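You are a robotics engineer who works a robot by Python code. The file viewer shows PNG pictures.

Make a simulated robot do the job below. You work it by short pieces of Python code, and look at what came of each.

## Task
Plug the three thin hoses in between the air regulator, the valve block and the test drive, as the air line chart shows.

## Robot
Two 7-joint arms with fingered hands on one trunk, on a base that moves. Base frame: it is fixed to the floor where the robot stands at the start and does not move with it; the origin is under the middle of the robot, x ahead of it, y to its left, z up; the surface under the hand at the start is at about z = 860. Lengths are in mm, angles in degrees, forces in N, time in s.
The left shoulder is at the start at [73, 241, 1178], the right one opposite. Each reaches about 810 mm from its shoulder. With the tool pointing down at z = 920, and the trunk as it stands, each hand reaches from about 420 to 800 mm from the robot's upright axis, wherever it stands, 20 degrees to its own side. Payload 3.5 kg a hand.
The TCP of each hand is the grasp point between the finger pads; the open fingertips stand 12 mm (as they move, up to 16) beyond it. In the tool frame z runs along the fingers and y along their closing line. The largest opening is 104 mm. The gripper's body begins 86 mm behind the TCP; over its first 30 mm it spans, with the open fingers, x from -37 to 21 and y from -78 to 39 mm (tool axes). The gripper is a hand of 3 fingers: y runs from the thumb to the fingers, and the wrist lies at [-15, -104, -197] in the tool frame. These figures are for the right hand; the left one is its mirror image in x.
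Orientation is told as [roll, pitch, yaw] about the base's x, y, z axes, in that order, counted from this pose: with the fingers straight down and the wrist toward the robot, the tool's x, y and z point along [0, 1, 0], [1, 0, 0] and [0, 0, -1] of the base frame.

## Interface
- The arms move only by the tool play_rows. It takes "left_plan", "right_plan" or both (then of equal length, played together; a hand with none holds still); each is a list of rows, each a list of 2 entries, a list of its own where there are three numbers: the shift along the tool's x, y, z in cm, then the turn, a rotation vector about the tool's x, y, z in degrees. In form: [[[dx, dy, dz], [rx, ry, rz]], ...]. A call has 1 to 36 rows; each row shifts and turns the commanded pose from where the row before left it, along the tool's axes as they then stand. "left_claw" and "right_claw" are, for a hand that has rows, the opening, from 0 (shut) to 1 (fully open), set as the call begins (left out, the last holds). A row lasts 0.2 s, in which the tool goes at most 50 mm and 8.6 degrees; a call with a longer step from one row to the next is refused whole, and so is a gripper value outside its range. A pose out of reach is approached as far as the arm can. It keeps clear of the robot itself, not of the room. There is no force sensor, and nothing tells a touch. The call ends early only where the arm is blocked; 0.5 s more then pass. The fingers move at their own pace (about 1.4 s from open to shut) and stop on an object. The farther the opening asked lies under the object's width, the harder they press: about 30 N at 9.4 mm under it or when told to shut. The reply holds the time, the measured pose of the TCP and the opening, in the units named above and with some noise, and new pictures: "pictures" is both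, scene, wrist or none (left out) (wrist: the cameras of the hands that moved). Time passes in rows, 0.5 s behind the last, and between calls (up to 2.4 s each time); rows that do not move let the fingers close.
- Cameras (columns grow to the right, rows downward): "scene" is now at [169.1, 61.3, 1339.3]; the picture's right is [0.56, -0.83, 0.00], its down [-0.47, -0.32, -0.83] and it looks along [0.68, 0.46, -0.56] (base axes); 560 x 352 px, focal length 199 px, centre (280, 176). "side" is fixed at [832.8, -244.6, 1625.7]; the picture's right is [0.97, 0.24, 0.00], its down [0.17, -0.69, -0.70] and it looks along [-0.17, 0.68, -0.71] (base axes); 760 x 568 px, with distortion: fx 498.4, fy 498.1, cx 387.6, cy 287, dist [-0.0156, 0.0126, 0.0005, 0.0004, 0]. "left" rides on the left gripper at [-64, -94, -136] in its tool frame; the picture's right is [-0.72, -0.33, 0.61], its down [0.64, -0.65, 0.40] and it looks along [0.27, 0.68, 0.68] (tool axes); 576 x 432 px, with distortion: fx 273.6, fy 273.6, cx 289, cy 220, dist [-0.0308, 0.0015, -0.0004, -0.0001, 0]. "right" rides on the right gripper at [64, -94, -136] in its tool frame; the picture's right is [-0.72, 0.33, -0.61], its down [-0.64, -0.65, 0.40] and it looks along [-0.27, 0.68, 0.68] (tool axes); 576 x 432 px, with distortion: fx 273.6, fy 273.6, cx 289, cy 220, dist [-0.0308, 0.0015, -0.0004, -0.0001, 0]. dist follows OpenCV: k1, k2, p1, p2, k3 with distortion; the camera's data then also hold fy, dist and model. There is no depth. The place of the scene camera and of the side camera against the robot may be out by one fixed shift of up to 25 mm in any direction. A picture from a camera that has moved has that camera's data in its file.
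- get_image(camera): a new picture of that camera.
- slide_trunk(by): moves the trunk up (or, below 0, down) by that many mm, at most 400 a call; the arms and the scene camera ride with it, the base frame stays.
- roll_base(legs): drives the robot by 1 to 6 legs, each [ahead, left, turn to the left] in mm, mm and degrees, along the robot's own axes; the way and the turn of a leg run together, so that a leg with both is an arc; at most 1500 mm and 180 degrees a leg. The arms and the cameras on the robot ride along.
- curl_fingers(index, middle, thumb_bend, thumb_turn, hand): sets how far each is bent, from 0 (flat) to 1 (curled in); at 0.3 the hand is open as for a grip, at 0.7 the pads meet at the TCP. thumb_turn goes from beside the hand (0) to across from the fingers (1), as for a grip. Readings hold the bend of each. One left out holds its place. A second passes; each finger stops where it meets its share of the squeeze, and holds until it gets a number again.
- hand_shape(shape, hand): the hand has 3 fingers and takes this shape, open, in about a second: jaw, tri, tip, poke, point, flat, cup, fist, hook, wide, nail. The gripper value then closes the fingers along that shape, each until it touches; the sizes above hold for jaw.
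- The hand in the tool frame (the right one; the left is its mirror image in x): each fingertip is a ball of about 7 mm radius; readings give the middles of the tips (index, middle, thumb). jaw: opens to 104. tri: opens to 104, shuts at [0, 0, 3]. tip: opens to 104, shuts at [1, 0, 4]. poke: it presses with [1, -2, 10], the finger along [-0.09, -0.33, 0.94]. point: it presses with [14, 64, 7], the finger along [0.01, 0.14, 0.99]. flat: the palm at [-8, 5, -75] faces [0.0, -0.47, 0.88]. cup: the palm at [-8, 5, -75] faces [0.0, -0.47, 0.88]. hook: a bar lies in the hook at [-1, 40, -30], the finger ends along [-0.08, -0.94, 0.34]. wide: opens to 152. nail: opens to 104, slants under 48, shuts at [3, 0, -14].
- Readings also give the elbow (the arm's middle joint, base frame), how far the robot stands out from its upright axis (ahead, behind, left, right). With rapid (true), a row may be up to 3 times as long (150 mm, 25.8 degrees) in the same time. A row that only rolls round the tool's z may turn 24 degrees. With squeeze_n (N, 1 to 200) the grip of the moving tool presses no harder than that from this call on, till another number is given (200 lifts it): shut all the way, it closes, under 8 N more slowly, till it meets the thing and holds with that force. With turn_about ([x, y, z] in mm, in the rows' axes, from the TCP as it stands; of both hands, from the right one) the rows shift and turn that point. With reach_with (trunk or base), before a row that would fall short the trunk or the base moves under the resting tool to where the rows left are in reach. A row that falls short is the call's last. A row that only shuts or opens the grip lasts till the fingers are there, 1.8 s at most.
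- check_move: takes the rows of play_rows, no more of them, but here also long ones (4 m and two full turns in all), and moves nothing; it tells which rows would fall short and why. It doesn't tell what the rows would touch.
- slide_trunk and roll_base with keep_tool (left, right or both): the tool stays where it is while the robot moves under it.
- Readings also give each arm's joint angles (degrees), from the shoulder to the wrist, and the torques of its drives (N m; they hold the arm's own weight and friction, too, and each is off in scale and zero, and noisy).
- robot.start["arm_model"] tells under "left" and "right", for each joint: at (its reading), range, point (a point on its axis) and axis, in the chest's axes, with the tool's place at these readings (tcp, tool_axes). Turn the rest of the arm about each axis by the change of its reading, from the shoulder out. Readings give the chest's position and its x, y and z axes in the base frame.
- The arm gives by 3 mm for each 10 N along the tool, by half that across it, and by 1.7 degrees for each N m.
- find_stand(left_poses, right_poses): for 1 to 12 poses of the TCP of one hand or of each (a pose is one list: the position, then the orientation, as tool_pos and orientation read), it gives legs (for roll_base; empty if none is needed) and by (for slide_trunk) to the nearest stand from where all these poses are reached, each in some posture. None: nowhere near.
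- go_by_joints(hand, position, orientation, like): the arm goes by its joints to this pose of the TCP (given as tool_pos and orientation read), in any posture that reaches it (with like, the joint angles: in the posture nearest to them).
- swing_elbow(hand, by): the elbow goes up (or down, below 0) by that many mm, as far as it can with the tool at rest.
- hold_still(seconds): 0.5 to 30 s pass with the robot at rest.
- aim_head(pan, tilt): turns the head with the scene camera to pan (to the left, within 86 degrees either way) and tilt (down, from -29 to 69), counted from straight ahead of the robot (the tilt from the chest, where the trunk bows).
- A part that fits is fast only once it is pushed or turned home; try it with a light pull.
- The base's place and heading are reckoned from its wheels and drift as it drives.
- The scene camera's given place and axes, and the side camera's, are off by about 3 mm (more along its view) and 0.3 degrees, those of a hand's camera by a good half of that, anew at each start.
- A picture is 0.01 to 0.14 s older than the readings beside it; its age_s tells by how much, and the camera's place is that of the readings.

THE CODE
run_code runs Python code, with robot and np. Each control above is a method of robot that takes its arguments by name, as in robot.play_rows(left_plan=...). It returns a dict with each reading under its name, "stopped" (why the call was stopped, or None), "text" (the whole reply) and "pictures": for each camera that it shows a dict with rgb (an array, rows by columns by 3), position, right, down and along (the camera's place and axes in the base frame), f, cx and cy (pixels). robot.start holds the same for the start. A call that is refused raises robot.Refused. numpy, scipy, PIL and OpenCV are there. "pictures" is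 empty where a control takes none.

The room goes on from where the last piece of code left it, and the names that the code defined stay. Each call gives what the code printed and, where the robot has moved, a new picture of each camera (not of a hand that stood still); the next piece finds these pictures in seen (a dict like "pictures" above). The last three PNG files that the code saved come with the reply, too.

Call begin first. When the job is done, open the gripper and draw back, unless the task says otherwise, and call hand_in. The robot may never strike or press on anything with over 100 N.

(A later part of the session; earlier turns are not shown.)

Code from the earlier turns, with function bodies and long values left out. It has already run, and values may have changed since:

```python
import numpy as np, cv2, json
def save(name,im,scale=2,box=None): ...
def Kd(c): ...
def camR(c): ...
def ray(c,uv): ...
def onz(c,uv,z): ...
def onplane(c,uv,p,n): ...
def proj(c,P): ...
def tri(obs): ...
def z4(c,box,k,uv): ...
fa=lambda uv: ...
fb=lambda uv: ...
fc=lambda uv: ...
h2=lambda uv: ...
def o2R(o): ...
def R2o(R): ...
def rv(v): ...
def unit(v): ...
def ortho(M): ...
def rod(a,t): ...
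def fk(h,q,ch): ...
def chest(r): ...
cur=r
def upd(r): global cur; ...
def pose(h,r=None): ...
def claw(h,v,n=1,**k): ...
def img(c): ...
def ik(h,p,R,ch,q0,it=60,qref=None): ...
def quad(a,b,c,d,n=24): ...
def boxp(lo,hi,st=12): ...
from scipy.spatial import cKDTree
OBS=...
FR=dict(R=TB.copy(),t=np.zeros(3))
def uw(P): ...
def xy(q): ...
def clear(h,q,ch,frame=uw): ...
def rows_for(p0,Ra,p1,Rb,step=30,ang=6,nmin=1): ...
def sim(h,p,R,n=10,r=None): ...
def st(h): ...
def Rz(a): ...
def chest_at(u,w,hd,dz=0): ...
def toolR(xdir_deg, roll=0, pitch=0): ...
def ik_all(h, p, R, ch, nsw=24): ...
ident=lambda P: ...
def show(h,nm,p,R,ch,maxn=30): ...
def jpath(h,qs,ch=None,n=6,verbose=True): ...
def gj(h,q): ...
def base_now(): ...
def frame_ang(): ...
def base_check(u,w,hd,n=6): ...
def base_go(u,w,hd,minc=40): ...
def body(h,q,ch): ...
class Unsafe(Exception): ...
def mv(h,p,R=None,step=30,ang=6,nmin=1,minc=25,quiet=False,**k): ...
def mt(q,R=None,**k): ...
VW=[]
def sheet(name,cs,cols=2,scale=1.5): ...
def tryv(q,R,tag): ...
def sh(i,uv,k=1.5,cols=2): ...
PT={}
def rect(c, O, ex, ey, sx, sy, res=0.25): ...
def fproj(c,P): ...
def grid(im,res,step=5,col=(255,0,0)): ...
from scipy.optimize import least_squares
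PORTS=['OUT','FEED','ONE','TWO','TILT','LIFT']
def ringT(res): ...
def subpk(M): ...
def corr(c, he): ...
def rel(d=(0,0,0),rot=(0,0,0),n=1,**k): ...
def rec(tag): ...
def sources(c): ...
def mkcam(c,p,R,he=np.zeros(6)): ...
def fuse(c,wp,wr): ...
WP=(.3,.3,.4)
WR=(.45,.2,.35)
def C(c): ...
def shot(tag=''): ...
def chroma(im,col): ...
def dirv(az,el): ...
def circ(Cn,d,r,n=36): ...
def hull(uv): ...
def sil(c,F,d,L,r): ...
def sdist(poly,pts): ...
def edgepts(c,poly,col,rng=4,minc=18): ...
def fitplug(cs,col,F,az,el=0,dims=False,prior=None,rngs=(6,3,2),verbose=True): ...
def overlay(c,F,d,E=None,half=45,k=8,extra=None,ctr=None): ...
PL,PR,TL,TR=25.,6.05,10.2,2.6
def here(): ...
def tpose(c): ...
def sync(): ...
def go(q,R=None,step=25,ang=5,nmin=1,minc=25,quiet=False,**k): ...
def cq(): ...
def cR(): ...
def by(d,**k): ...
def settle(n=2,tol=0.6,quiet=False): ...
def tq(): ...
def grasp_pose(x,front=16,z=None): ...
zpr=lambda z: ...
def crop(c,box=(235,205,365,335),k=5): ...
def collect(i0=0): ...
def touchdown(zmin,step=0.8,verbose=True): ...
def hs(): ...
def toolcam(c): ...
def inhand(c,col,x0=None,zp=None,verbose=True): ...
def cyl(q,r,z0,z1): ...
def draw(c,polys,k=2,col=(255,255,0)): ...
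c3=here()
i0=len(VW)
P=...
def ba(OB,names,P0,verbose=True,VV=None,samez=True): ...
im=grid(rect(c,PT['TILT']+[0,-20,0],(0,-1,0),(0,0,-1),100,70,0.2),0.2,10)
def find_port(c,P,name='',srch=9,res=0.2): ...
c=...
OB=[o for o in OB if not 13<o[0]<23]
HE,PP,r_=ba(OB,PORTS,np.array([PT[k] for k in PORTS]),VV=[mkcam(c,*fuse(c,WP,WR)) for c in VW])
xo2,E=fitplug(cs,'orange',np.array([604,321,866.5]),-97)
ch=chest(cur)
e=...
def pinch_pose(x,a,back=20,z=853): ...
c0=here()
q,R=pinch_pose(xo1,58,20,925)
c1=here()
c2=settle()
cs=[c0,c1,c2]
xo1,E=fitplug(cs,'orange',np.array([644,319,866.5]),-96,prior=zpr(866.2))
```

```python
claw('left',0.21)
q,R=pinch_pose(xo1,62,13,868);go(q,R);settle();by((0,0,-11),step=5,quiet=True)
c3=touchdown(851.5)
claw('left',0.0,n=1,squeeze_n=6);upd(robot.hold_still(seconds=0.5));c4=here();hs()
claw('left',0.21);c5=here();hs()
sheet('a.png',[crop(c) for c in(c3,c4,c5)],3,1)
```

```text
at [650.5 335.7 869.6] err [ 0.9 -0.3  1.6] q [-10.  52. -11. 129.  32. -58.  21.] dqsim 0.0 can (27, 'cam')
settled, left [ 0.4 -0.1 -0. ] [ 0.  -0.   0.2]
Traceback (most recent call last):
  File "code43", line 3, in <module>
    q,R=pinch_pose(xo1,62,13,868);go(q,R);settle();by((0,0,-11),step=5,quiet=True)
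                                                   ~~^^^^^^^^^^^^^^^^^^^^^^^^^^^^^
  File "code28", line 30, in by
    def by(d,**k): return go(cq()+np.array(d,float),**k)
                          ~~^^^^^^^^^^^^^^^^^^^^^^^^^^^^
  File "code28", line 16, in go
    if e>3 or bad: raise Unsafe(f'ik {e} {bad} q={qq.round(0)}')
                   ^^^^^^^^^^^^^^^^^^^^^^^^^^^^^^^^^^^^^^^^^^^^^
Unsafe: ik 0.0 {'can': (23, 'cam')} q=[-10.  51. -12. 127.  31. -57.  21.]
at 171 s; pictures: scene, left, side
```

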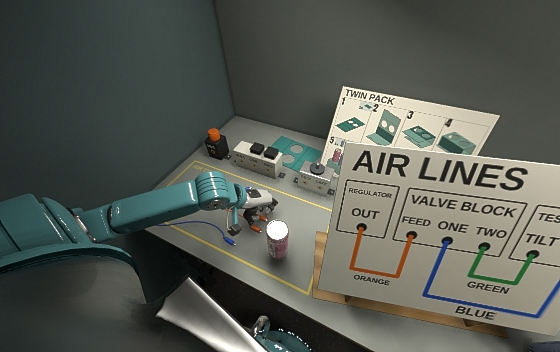

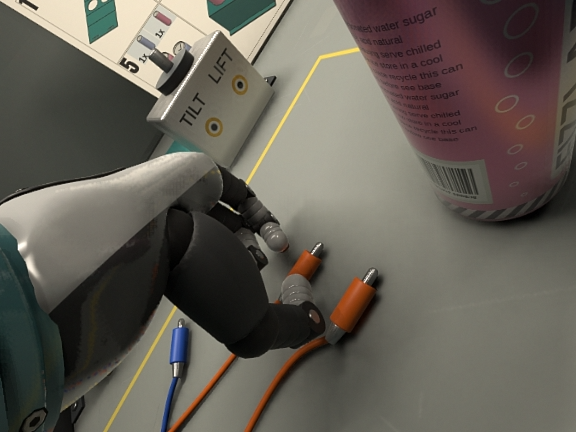

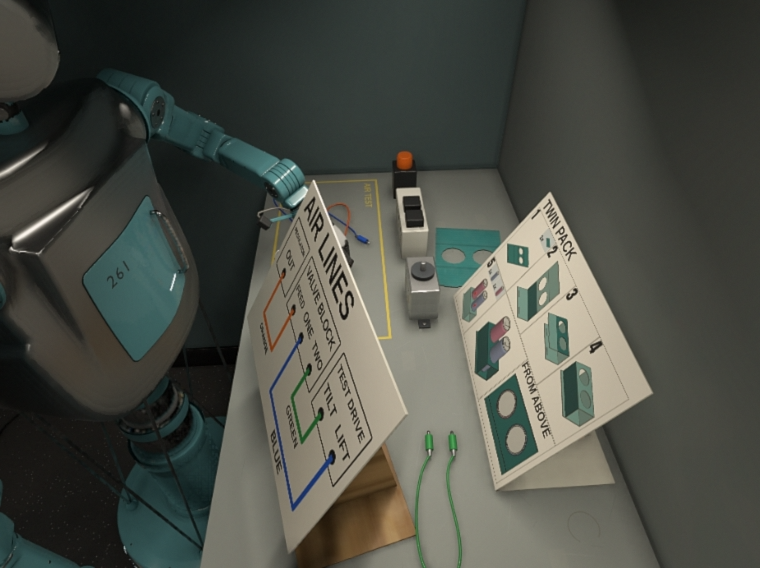

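```python
q,R=pinch_pose(xo1,58,13,868);go(q,R);by((0,0,-11),step=5)
c3=touchdown(851.5)
claw('left',0.0,n=1,squeeze_n=6);upd(robot.hold_still(seconds=0.5));c4=here();hs()
claw('left',0.21);c5=here();hs()
sheet('a.png',[crop(c) for c in(c3,c4,c5)],3,1)
```

```text
at [647.7 335.4 868.3] err [-1.9 -0.4  0.3] q [-10.  55. -12. 128.  36. -56.  18.] dqsim 0.0 can (34, 'cam')
at [649.1 336.4 857.6] err [-0.6  0.5  0.6] q [-10.  54. -13. 126.  35. -54.  17.] dqsim 0.0 can (31, 'cam')
856.2 [649.4 336.3 856.6] [ 0.39 -0.52 -0.11 -0.32  0.02  0.01 -0.03] [0. 0. 0.]
855.4 [649.7 336.8 855.4] [ 0.18 -0.42 -0.17 -0.47 -0.04  0.03  0.  ] [0. 0. 0.]
854.6 [648.9 337.1 853.9] [ 0.07 -0.24 -0.23 -0.38  0.08 -0.05  0.02] [0.  0.  0.9]
w 8.6 [[-3.2, 9.9, -13.8], [9.5, -2.8, -56.1], [-2.3, -14.2, -14.5]] [0.75, 0.99, 0.5, 1.0]
w 22.0 [[-2.2, 18.0, -14.0], [8.8, -4.3, -49.1], [-2.1, -19.8, -15.5]] [0.72, 0.94, 0.5, 1.0]
at 178 s; pictures: scene, left, side, a.png
```

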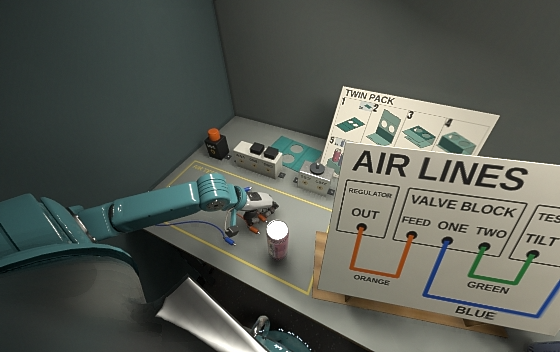

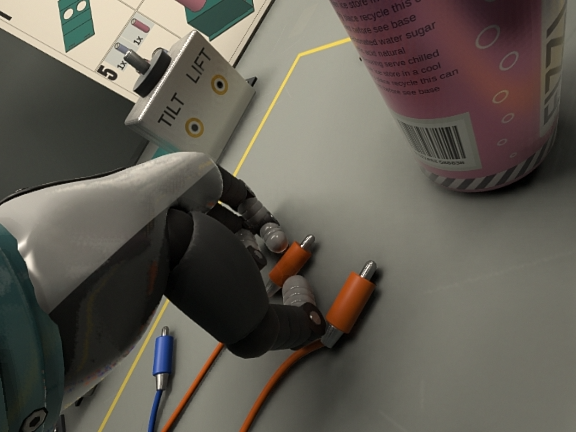

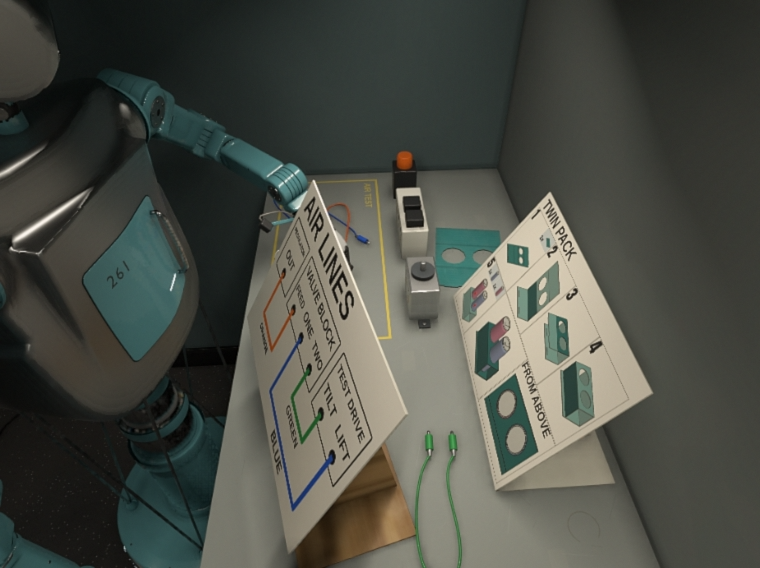

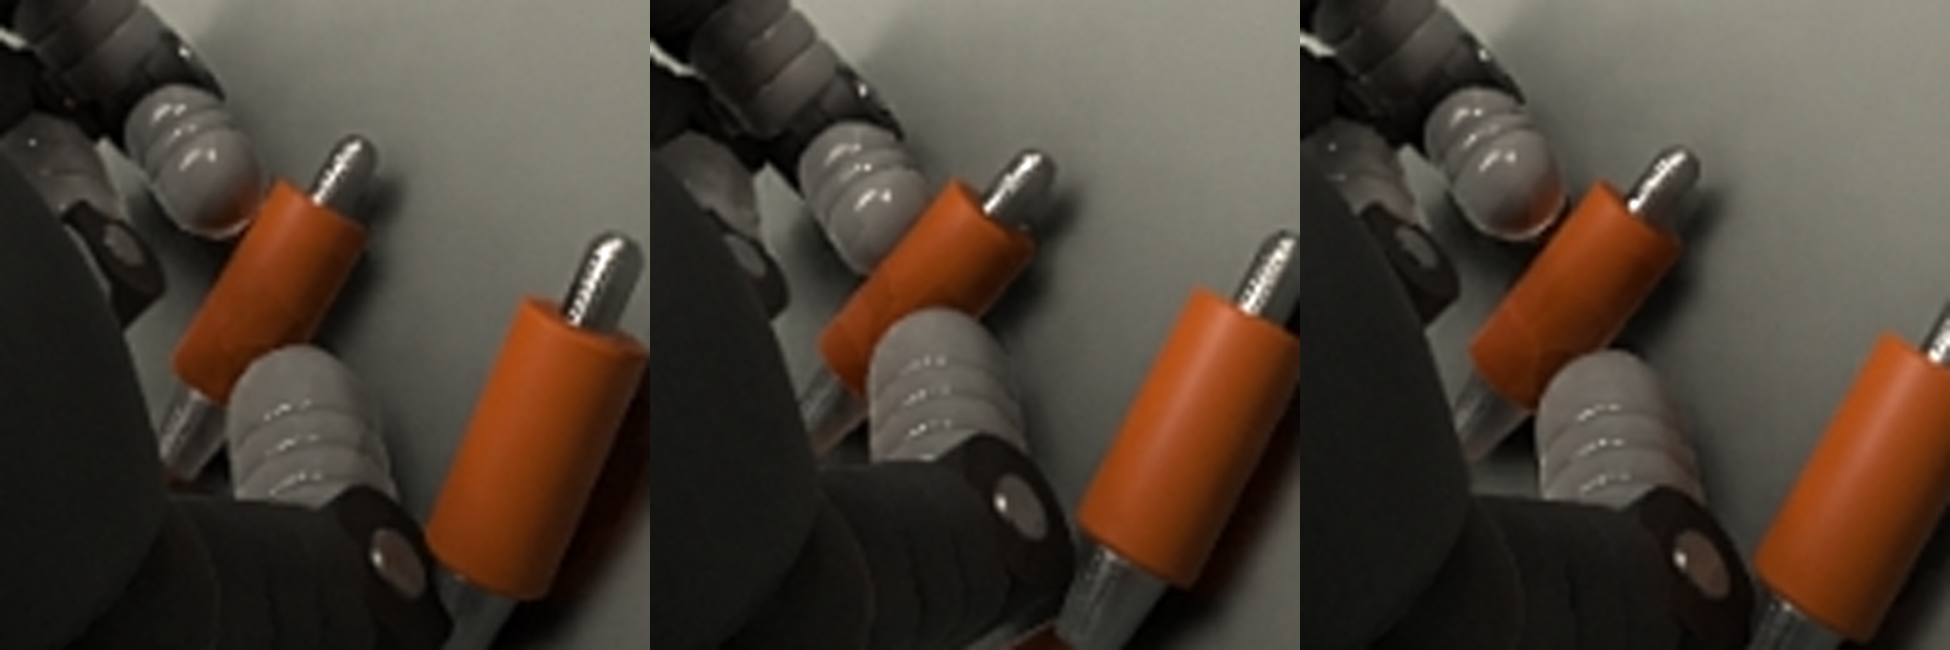

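```python
by((0,0,-1),quiet=True)
claw('left',0.0,n=1,squeeze_n=7);upd(robot.hold_still(seconds=0.5));hs()
by((0,0,24),step=8);c=here();hs()
x,im=inhand(c,'orange',np.array([14,-2,12.5,12,0]))
save('a.png',im,1)
print(sim('left',xy((700,362,890)),FR['R']@toolR(120)))
```

```text
w 10.7 [[-4.5, 10.4, -13.8], [8.9, -2.7, -50.2], [-2.8, -13.4, -16.0]] [0.75, 0.95, 0.5, 1.0]
at [647.9 335.6 877.6] err [-1.8 -0.3 -0. ] q [ -9.  56. -11. 129.  37. -57.  18.] dqsim 0.0 can (38, 'cam')
w 8.4 [[-4.5, 10.4, -13.8], [8.2, -2.9, -58.3], [-2.8, -12.3, -16.5]] [0.74, 1.0, 0.5, 1.0]
in hand: front [17.2 -0.5 13.7] az,el [2.4 2.7] tip [27.3 -0.1 14.2] fingers mid [ 3.6 -1.  15.2] n 85
(array([  5.4,  27.1, -13. , 125.3,  -4.9, -98.6,  58. ]), np.float64(0.0), {'chart': (103, 'cam'), 'poster': (224, 'fing'), 'can': (7, 'cam'), 'can2': (527, 'cam'), 'wall': (77, 'upper'), 'table': (58, 'upper')})
at 181 s; pictures: scene, left, side, a.png
```

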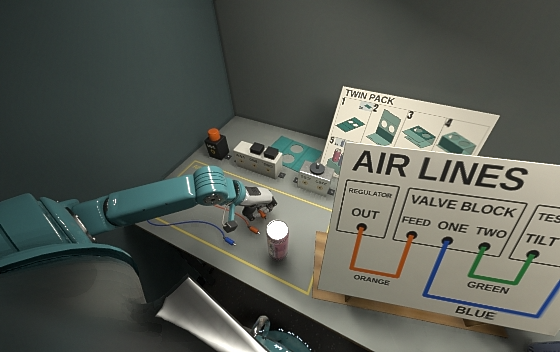

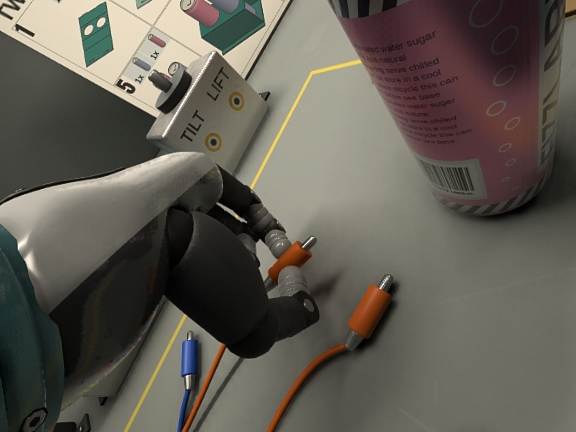

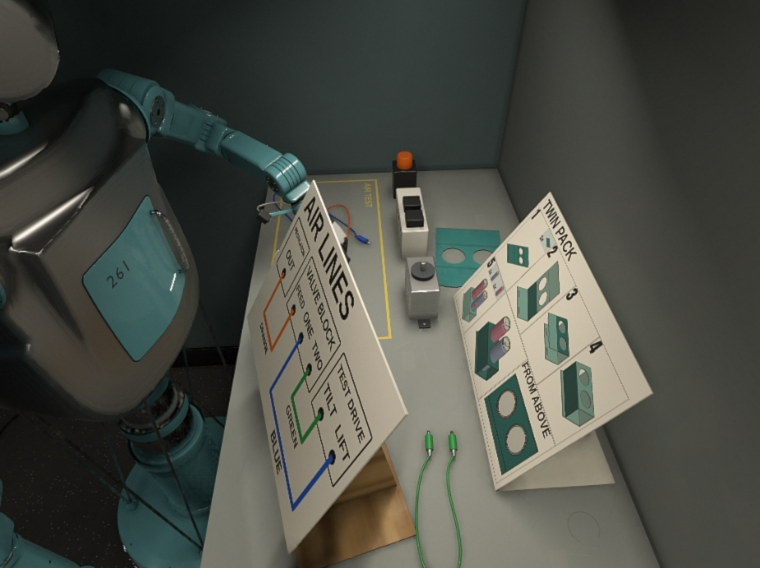

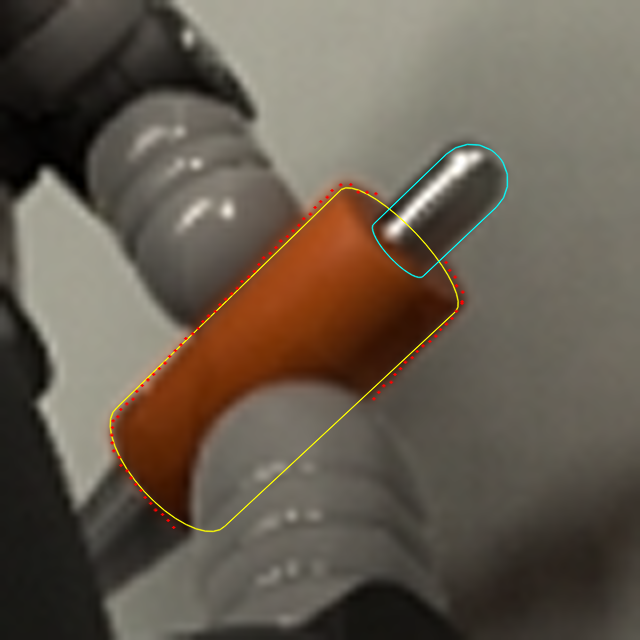

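```python
go((690,362,935),toolR(65),step=15)
go((708,365,935),toolR(128),step=15)
go((708,365,862),step=15);c=settle();x,im=inhand(c,'orange');go((708,365,854),step=4)
claw('left',0.22);c2=here()
def predict(c,x):
    p,R=tpose(c);M=R@toolR(180).T;F=p+M@x[:3];d=M@dirv(x[3],x[4]);return np.r_[F,np.degrees(np.arctan2(d[1],d[0])),np.degrees(np.arcsin(d[2]))]
xp=predict(c2,x);print(xp)
xo1,E=fitplug([c2],'orange',xp[:3],xp[3],prior=zpr(866.2))
sheet('a.png',[im,overlay(c2,xo1[:3],dirv(*xo1[3:5]),E[0],40,8)],2,1)
```

```text
at [689.3 361.5 936.8] err [-0.7 -0.5  1.8] q [ -2.  60.  -6. 129.  45. -65.  24.] dqsim 0.0 wall (60, 'upper')
at [707.6 365.1 935.4] err [-0.4  0.1  0.4] q [  16.   32.  -18.  127.   -0. -112.   68.] dqsim 1.0 table (80, 'upper')
at [708.1 365.7 861.7] err [ 0.1  0.7 -0.3] q [  9.  32. -22. 118.  -4. -99.  73.] dqsim 0.0 can (33, 'hand')
settled, left [ 0.4 -0.7  0.1] [ 0.1 -0.1  0.1]
in hand: front [17.1 -0.6 13.3] az,el [2.1 2.1] tip [27.3 -0.2 13.7] fingers mid [ 3.6 -1.  15.2] n 87
at [707.6 365.9 854.1] err [-0.4  0.9  0.1] q [  9.  32. -22. 117.  -5. -98.  74.] dqsim 0.0 can (29, 'hand')
[717.4 352.  867.3 -49.7   2. ]
orange front [719.1 350.6 866.2] az,el [-49.1  -0.1] L,r [25.    6.05] n [33] rms 1.01
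at 189 s; pictures: scene, left, side, a.png
```

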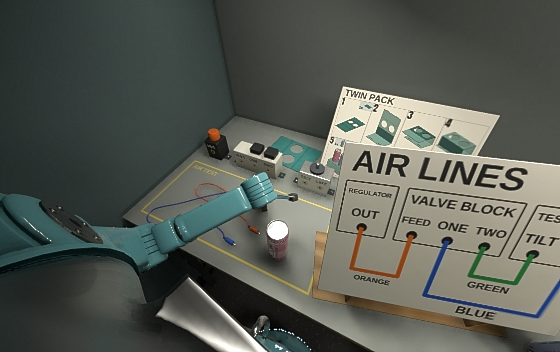

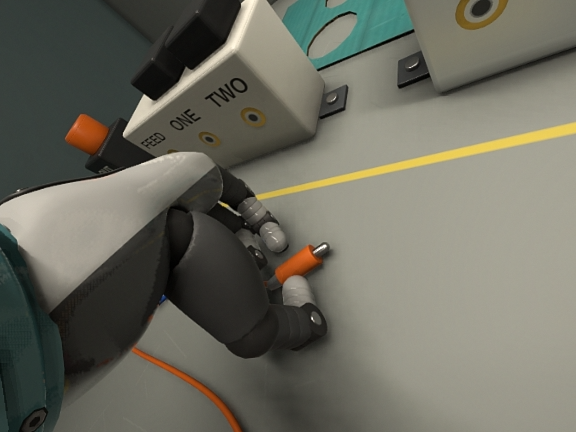

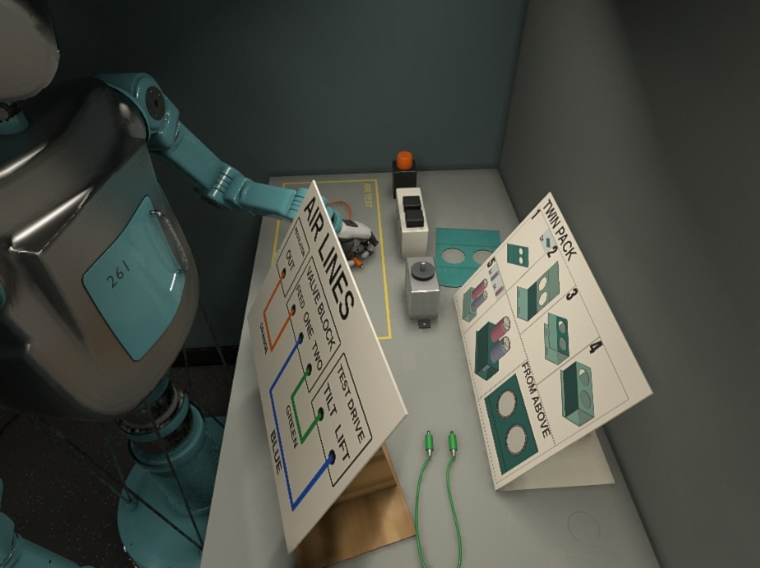

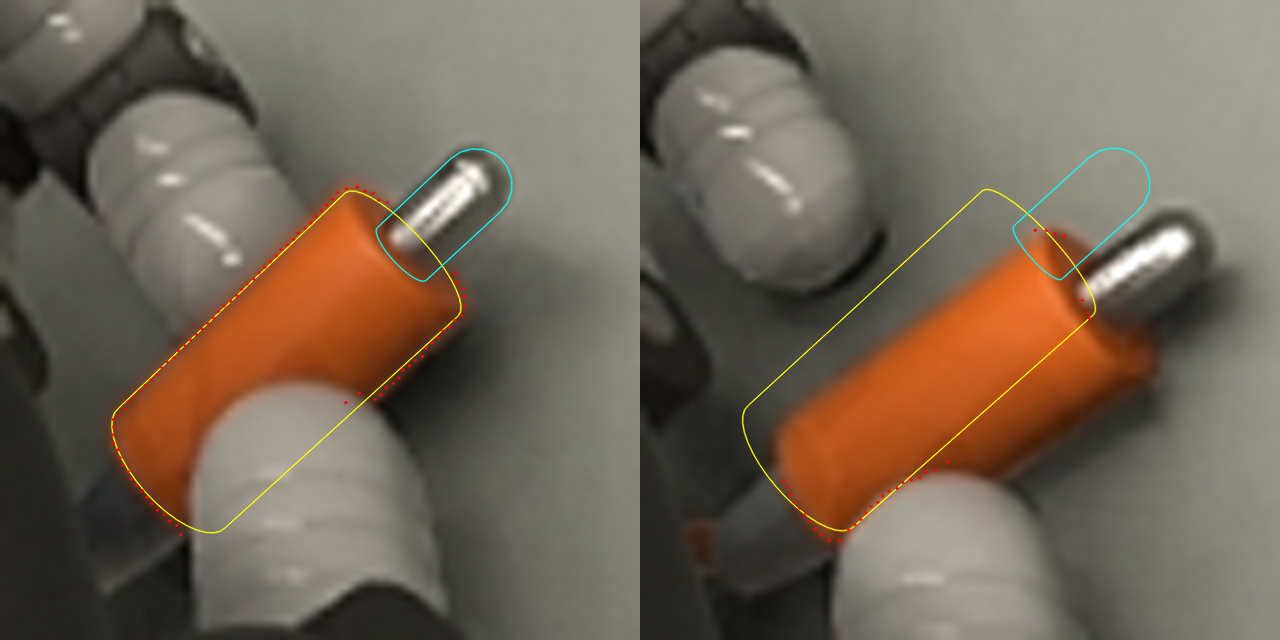

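```python
def cmask(im,col):
    im=im.astype(np.float32);R_,G_,B_=im[...,0],im[...,1],im[...,2];S_=im.sum(2)/3+12
    return {'blue':(B_-R_)/S_>0.35,'orange':((R_-G_)/S_>0.45)&((G_-B_)/S_<0.75),'green':(G_-R_)/S_>0.35}[col]
def locate(c,col,F,az,rng=14,daz=30,z=866.2):
    res=0.5;hw=rng+32;ctr=np.array([F[0],F[1],z])-PL/2*dirv(az,0)
    m=cmask(rect(c,ctr,(1,0,0),(0,1,0),hw,hw,res),col).astype(np.float32)
    best=None;n=int(28/res);xs=np.arange(-n,n+1)*res;X,Y=np.meshgrid(xs,xs)
    for a in np.arange(az-daz,az+daz+1,3.):
        d=dirv(a,0);al=X*d[0]+Y*d[1];ac=-X*d[1]+Y*d[0]
        T_=np.where((abs(al)<12.5)&(abs(ac)<6.3),1,np.where((abs(al)<17)&(abs(ac)<11),-0.7,0)).astype(np.float32)
        M=cv2.matchTemplate(m,T_,cv2.TM_CCORR);j,i=np.unravel_index(M.argmax(),M.shape)
        if best is None or M[j,i]>best[0]: best=(M[j,i],a,ctr+np.array([(i+n)*res-hw,(j+n)*res-hw,0]))
    sc_,a,Cn=best
    x,E=fitplug([c],col,Cn+PL/2*dirv(a,0),a,prior=zpr(z),rngs=(4,3,2),verbose=False)
    print(col,'score',round(float(sc_)*res*res/315,2),'front',x[:3],'az',round(x[3],1),'n',len(E[0]))
    return x,overlay(c,x[:3],dirv(*x[3:5]),E[0],40,8)
xo1,im1=locate(c2,'orange',xp[:3],xp[3])
by((0,0,10),step=5,quiet=True);by((0,0,50));c3=here()
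xo1,im2=locate(c3,'orange',xo1[:3],xo1[3])
sheet('a.png',[im1,im2],2,1)
```

```text
orange score 0.75 front [714.8 344.2 866.9] az -56.1 n 96
at [707.8 366.  915.1] err [-0.2  1.   1.1] q [  13.   32.  -19.  125.   -2. -108.   69.] dqsim 1.0 can (69, 'cam')
orange score 0.83 front [715.3 345.4 866.2] az -56.4 n 95
at 191 s; pictures: scene, left, side, a.png
```

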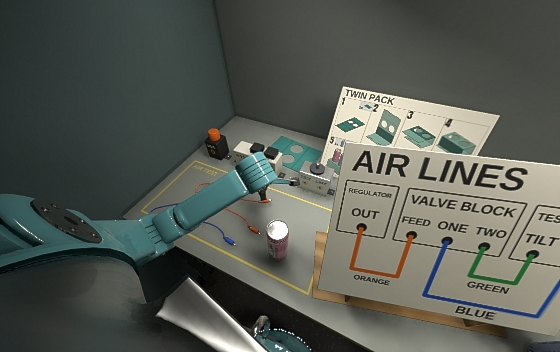

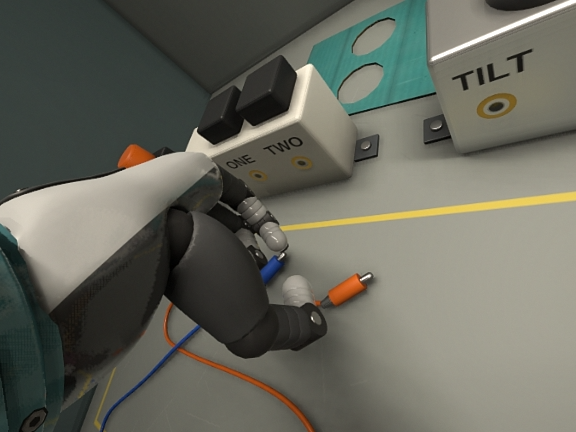

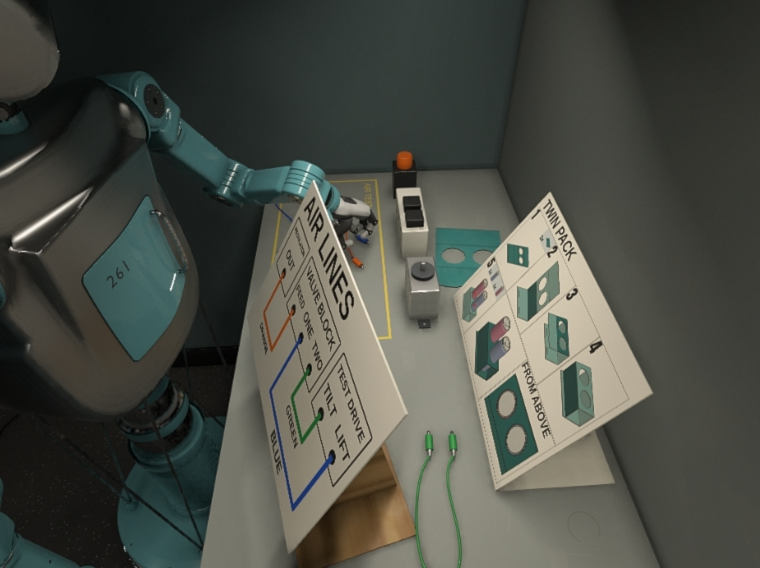

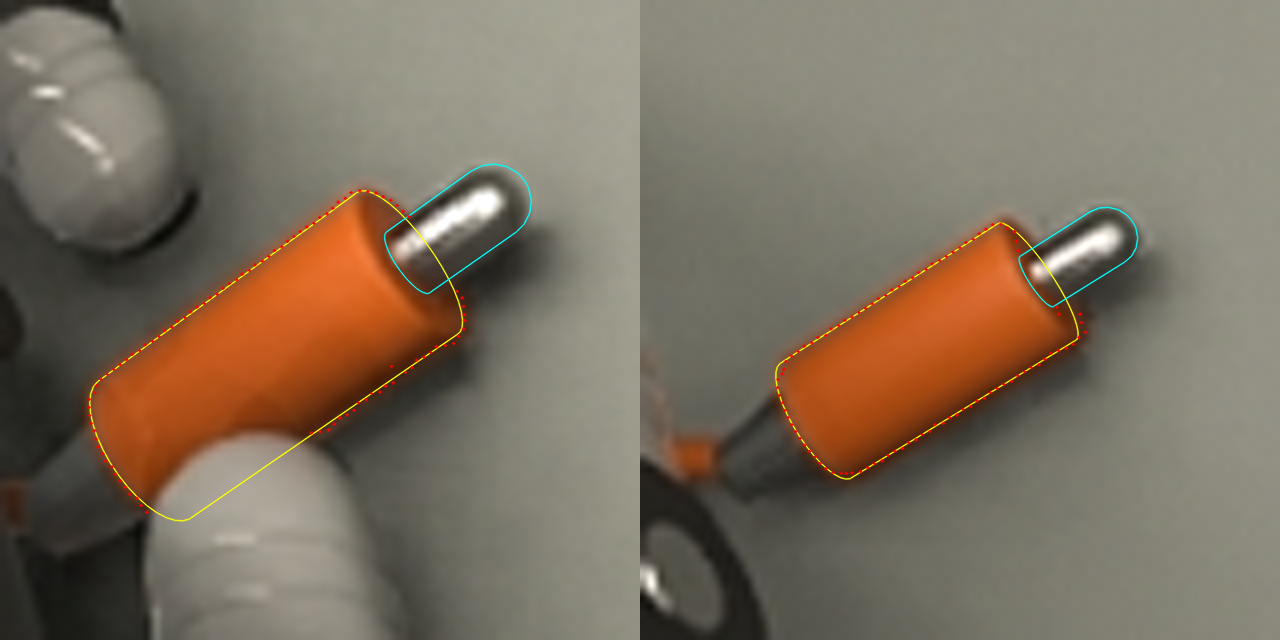

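```python
MINC=[25]
_go=go
def go(q,R=None,**k):
    k.setdefault('minc',MINC[0]);return _go(q,R,**k)
def pick(col,x,a=None,back=19.5,force=15,lift=24):
    a=x[3]+180 if a is None else a
    q,R=pinch_pose(x,a,back,868);go(q,R,step=15);c=settle()
    x,im0=locate(c,col,x[:3],x[3],rng=8,daz=12)
    q,R=pinch_pose(x,a,back,857.5);go(q,R,step=6);settle(quiet=True)
    c1=touchdown(851.5,verbose=False);print('down at',cq(),uw(c1['tp']))
    if uw(c1['tp'])[2]>854.0: by((0,0,-0.8),quiet=True)
    claw('left',0.0,n=1,squeeze_n=6);upd(robot.hold_still(seconds=0.5));hs()
    claw('left',0.0,n=3,squeeze_n=force);c2=here();hs()
    x0=np.array([back+3,-1.5,12.5,0,0]);xa,im1=inhand(c2,col,x0)
    by((0,0,lift),step=8);c3=here();hs();xh,im2=inhand(c3,col,xa)
    sheet('a.png',[im0,im1,im2],3,1)
    return xh
MINC[0]=15
xh=pick('orange',xo1,126)
MINC[0]=25
```

```text
at [703.6 366.3 868.9] err [0.  1.7 0.9] q [  9.  33. -21. 120.  -4. -99.  72.] dqsim 1.0 can (35, 'hand')
settled, left [ 0.2 -0.3  0.3] [ 0.1 -0.2  0.2]
orange score 0.76 front [715.2 344.4 866.5] az -55.8 n 90
at [702.9 364.2 857.7] err [-0.3  0.6  0.2] q [  8.  32. -22. 119.  -4. -98.  72.] dqsim 0.0 can (27, 'hand')
down at [703.3 363.6 851.1] [703.7 364.5 852.6]
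w 9.9 [[-4.7, 10.7, -14.4], [7.6, -2.8, -49.9], [-2.8, -14.1, -15.9]] [0.75, 0.94, 0.5, 1.0]
w 7.0 [[-3.6, 8.8, -14.5], [8.2, -2.7, -57.6], [-2.1, -13.3, -16.3]] [0.75, 1.0, 0.5, 1.0]
in hand: front [23.1 -3.1 14. ] az,el [-2.7 -0.9] tip [33.3 -3.6 13.8] fingers mid [ 2.9 -2.2 15.4] n 90
at [702.5 364.4 875.8] err [-0.7  0.8  0.7] q [   9.   32.  -21.  122.   -4. -101.   71.] dqsim 1.0 can (38, 'cam')
w 6.7 [[-3.6, 8.8, -14.5], [8.6, -2.8, -59.2], [-2.2, -12.0, -15.9]] [0.75, 1.0, 0.5, 1.0]
in hand: front [22.8 -3.  13.1] az,el [-3.8 -1.4] tip [33.  -3.6 12.8] fingers mid [ 2.9 -1.6 15.2] n 91
at 201 s; pictures: scene, left, side, a.png
```

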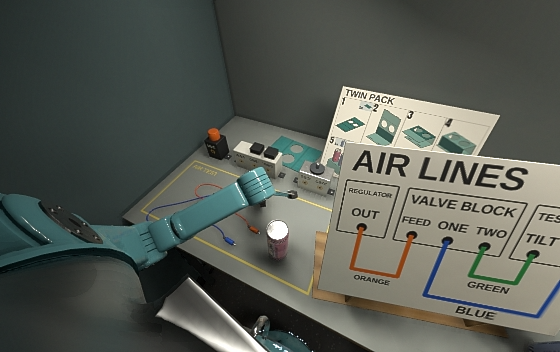

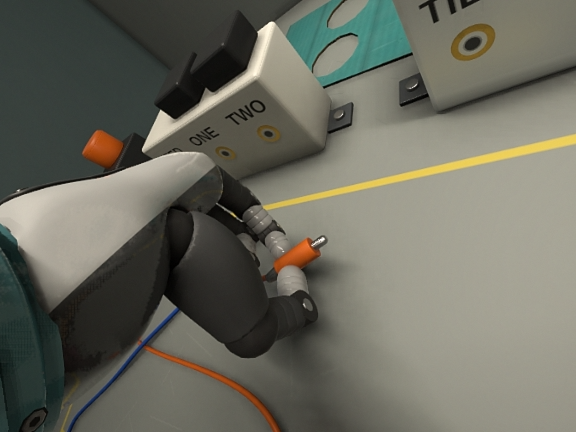

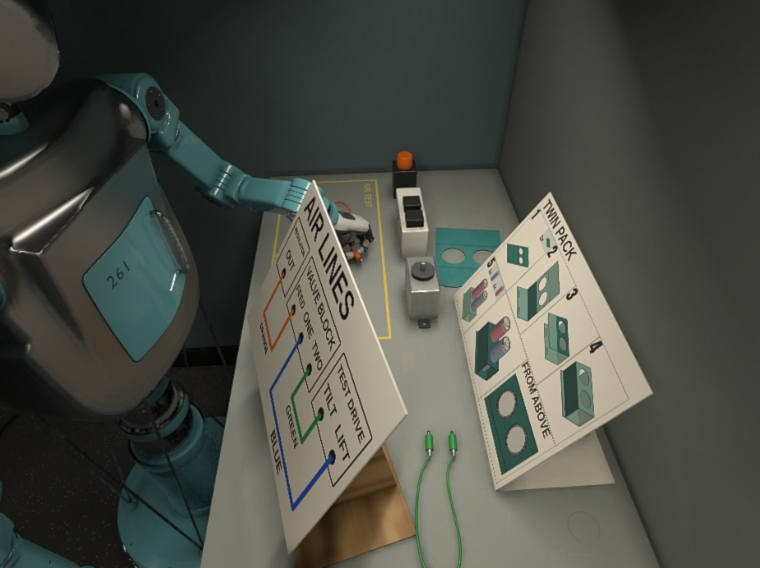

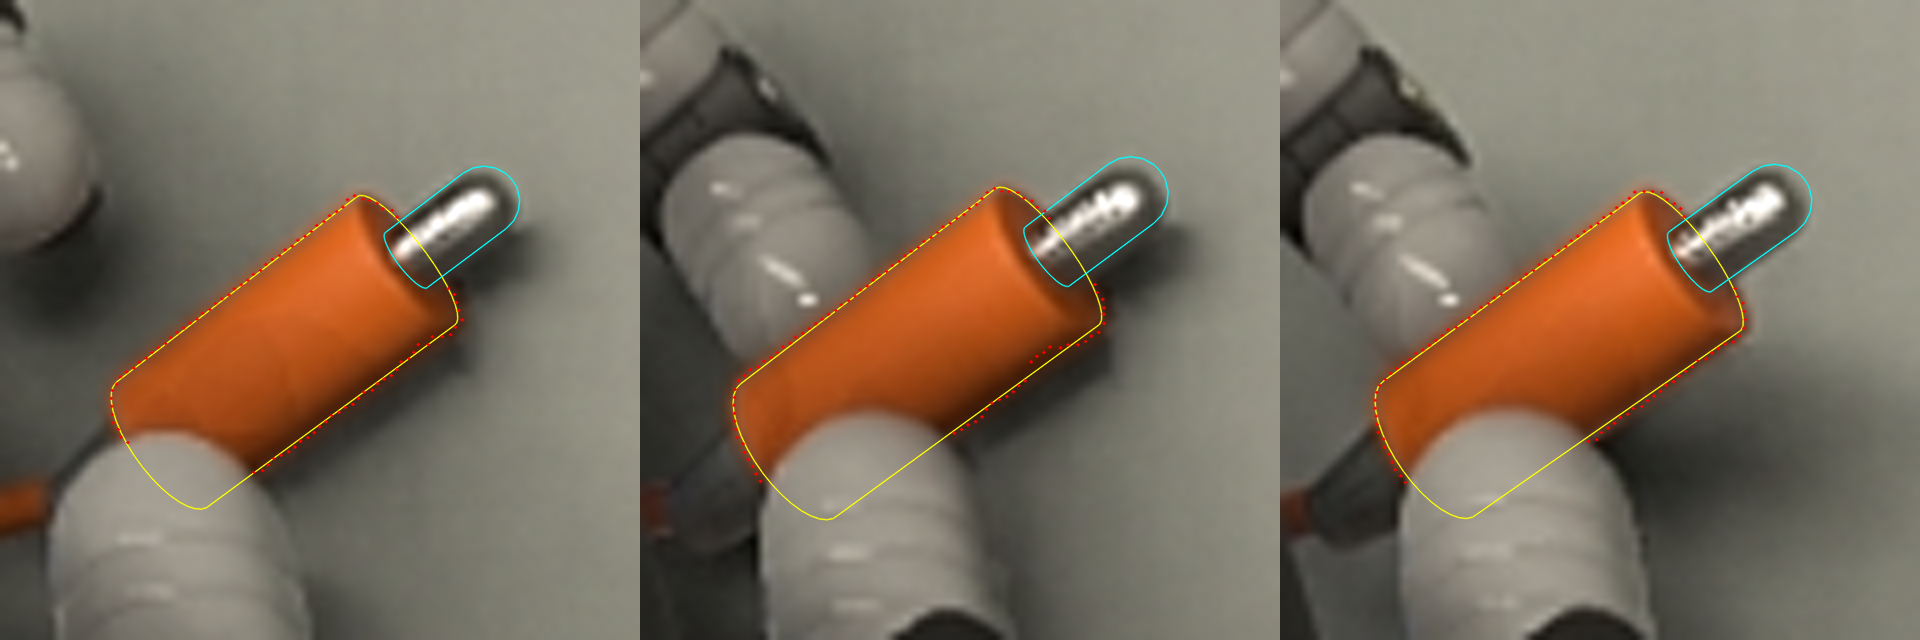

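```python
def align(a,b):
    v=np.cross(a,b);s_=np.linalg.norm(v)
    return np.eye(3) if s_<1e-9 else rod(v/s_,np.arctan2(s_,a@b))
def ins_pose(P,xh,gap,roll=0,up=2.5,off=(0,0)):
    d=dirv(xh[3],xh[4]);M=rv([0,-up,0])@rv([-roll,0,0])@align(d,np.array([1,0,0.]))
    tip=np.array(P,float)+np.array([-gap,off[0],off[1]])
    return tip-M@(xh[:3]+TL*d),M@toolR(180)
print(np.allclose(ins_pose(PT['OUT'],np.array([20,0,13,0,0.]),10,20,0)[1],toolR(180,20)))
OBS['dev']=np.vstack([boxp((810,607,860),(865,662,946),9),boxp((822,619,946),(853,650,972),8),boxp((810,366,860),(865,533,946),9),boxp((818,375,946),(857,470,965),8),boxp((810,178,860),(865,282,946),9),boxp((815,208,946),(860,252,975),8)])
KDdev=cKDTree(OBS['dev'])
_clear=clear
def clear(h,q,ch,frame=None):
    frame=frame or uw
    out=_clear(h,q,ch,frame);L=[l for l in body(h,q,ch) if l[2] in('cam','fore','upper')];Cc=frame(np.array([l[0] for l in L]))
    d=KDdev.query(Cc)[0]-np.array([l[1] for l in L]);i=d.argmin();out['dev']=(round(d[i]),L[i][2]);return out
go((715,370,925),step=15)
go((730,500,940),toolR(150),step=15)
q,R=ins_pose(PT['OUT'],xh,95,roll=5);print(q);print(sim('left',xy(q+[20,0,30]),FR['R']@R))
go(q+[25,0,30],R,step=15);go(q,R,step=10);c=settle()
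xh,im=inhand(c,'orange',xh);hs();f=find_port(c,PT['OUT'],'OUT');print(f)
save('a.png',c,2)
```

```text
True
at [714.2 370.5 926.8] err [-0.8  0.5  1.8] q [  15.   34.  -18.  125.    1. -108.   68.] dqsim 1.0 can (79, 'cam')
at [727.6 499.7 941. ] err [-2.4 -0.3  1. ] q [  13.   39.   -1.  116.    5. -111.   72.] dqsim 1.0 table (101, 'upper')
[682.4 634.8 884.3]
(array([   9.3,   38.9,   18.2,   98.8,    4.3, -108.7,   84. ]), np.float64(0.0), {'chart': (215, 'fore'), 'poster': (273, 'cam'), 'can': (162, 'fore'), 'can2': (683, 'upper'), 'wall': (47, 'fing'), 'table': (100, 'upper'), 'dev': (87, 'cam')})
at [705.6 635.9 915.8] err [-1.7  1.   1.5] q [  10.   39.   18.   98.    4. -109.   84.] dqsim 0.0 wall (47, 'fing')
at [681.2 635.4 885.5] err [-1.1  0.5  1.2] q [   3.   36.   21.  101.    3. -105.   85.] dqsim 1.0 wall (47, 'fing')
settled, left [0.6 0.5 1.2] [-0.  -0.1 -0.1]
in hand: front [22.9 -2.8 12.3] az,el [-2.5 -0.9] tip [33.1 -3.2 12.1] fingers mid [ 3.  -2.  13.3] n 88
w 6.0 [[-3.4, 9.6, -12.6], [8.6, -2.8, -59.2], [-2.5, -13.7, -14.1]] [0.75, 1.0, 0.5, 1.0]
(array([488.2, 123. ]), np.float32(0.9304287), array([0. , 0.5]), array([809.6, 634.3, 899.2]))
at 209 s; pictures: scene, left, side, a.png
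```

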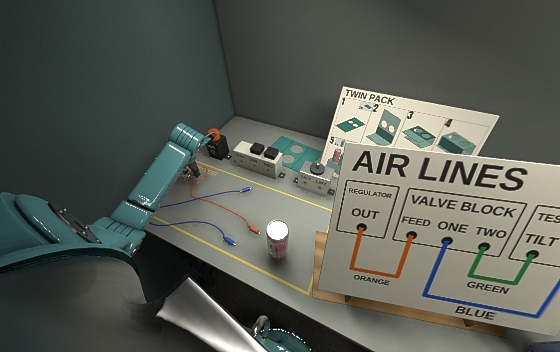

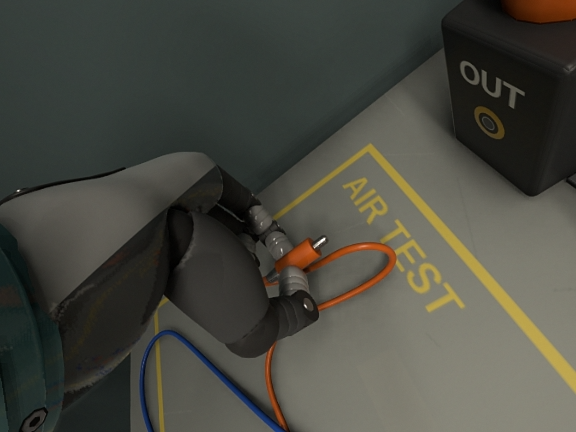

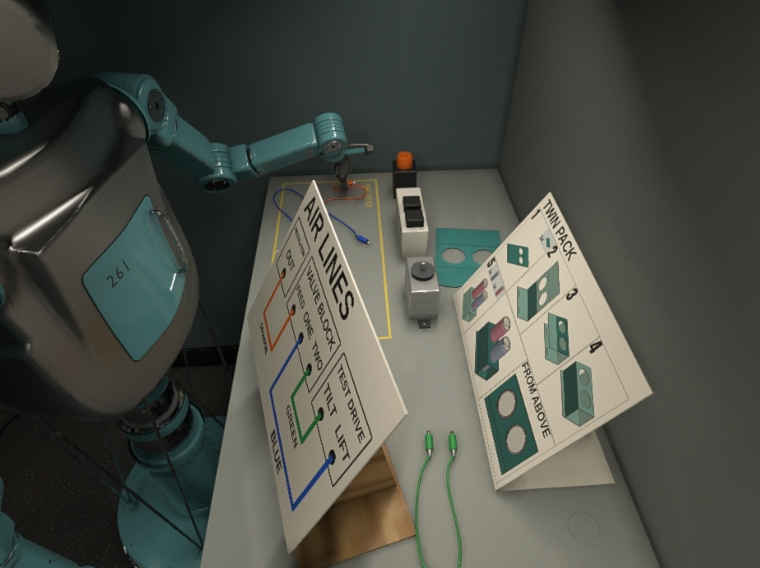

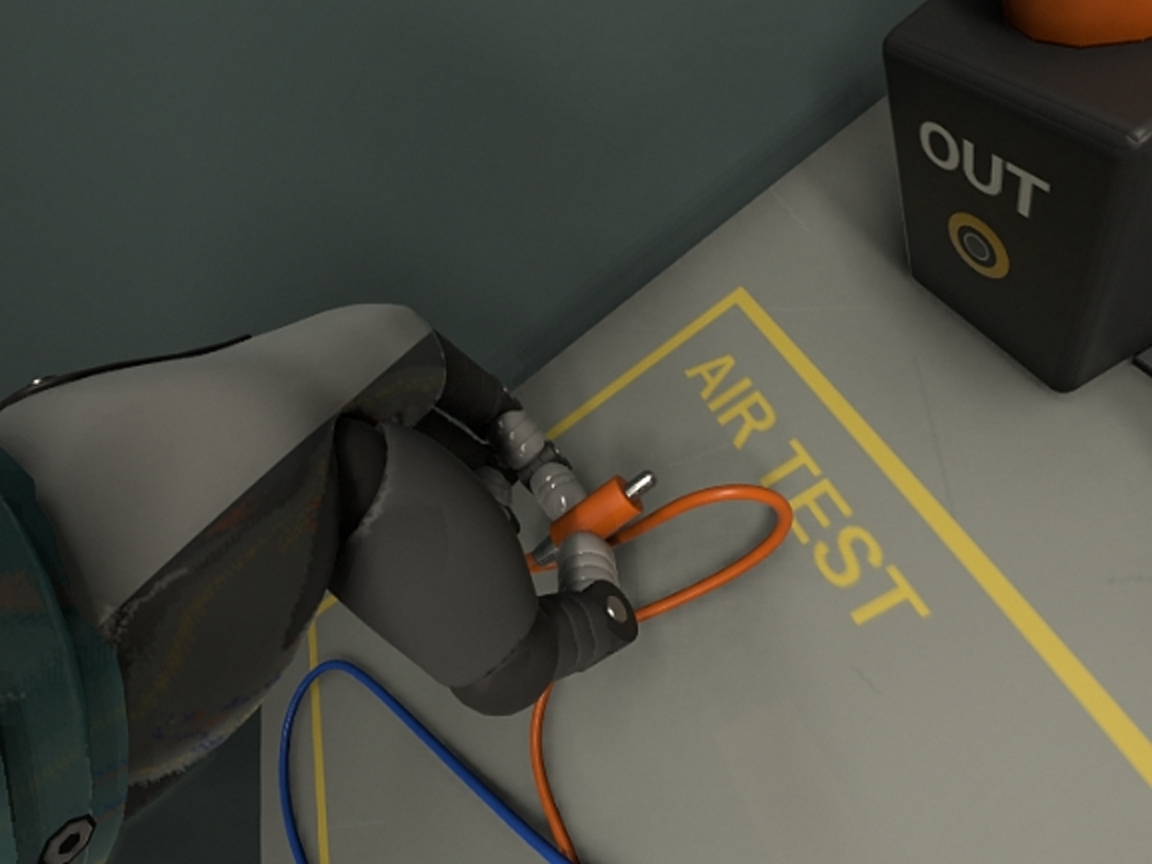

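```python
def force(dt):
    P,R,pts,axs=fk('left',cur['left_joint angles'],chest(cur));J=np.cross(axs,P+R@np.array([-3,0,-14.])-pts)/1000.
    w=1/np.array([0.6,0.6,0.35,0.3,0.09,0.09,0.05])
    F=np.linalg.lstsq(J*w[:,None],dt*w,rcond=None)[0]
    return F@FR['R']     # force the hand exerts, table frame
def tipnow(c,xh):
    x=predict(c,xh);return x[:3]+TL*dirv(x[3],x[4]),x
def portpoly(P):
    a=circ(np.array(P),np.array([1,0,0.]),3.5);b=circ(np.array(P),np.array([1,0,0.]),9.3)
    return [np.vstack([a,a[:1]]),np.vstack([b,b[:1]]),np.array([P+[1,-28,45],P+[1,28,45]]),np.array([P+[0,0,45],P,P+[-30,0,0]])]
def view(c,xh,P,half=75,k=5):
    x=predict(c,xh);return overlay(c,x[:3],dirv(x[3],x[4]),None,half,k,portpoly(P),ctr=x[:3]+[8,0,10])
P=np.array([809.6,634.5,899.6]);ims=[]
for gap in(45,15,5):
    q,R=ins_pose(P,xh,gap,roll=5);go(q,R,step=10);c=settle(tol=0.4)
    xh,im=inhand(c,'orange',xh);t,x=tipnow(c,xh);print('tip-port',t-P,x[3:]);ims.append(view(c,xh,P))
sheet('a.png',ims,3,0.85)
```

```text
at [730.6 634.8 884.6] err [-1.6 -0.3 -0.8] q [  14.   38.   13.   89.    2. -102.   84.] dqsim 1.0 wall (47, 'fing')
settled, left [-0.8  0.4 -0.1] [-0.2  0.2  0. ]
in hand: front [22.4 -2.7 12. ] az,el [-2.6 -1.1] tip [32.6 -3.2 11.8] fingers mid [ 3.  -2.  13.3] n 82
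tip-port [-44.8  -0.3  -0.1] [-0.   2.5]
at [765.3 634.5 886.1] err [ 2.6 -0.7  0.4] q [  23.   37.    9.   80.    1. -100.   83.] dqsim 1.0 wall (48, 'fing')
settled, left [0.9 0.5 0.2] [-0.2  0.  -0. ]
in hand: front [22.4 -2.9 11.9] az,el [-2.9 -1.4] tip [32.6 -3.4 11.7] fingers mid [ 3.  -2.  13.3] n 81
tip-port [-15.8  -0.6  -0.3] [-0.4  2.3]
at [770.8 634.4 884.6] err [-2.  -0.7 -1. ] q [ 25.  37.   8.  78.  -0. -99.  84.] dqsim 0.0 wall (48, 'fing')
settled, left [0.4 0.4 0.1] [0.1 0.1 0.1]
in hand: front [20.4 -2.6 11.8] az,el [-2.3 -1.9] tip [30.6 -3.  11.5] fingers mid [ 3.  -2.  13.3] n 81
tip-port [-7.4 -0.  -0.5] [0.7 2. ]
at 216 s; pictures: scene, left, side, a.png
```

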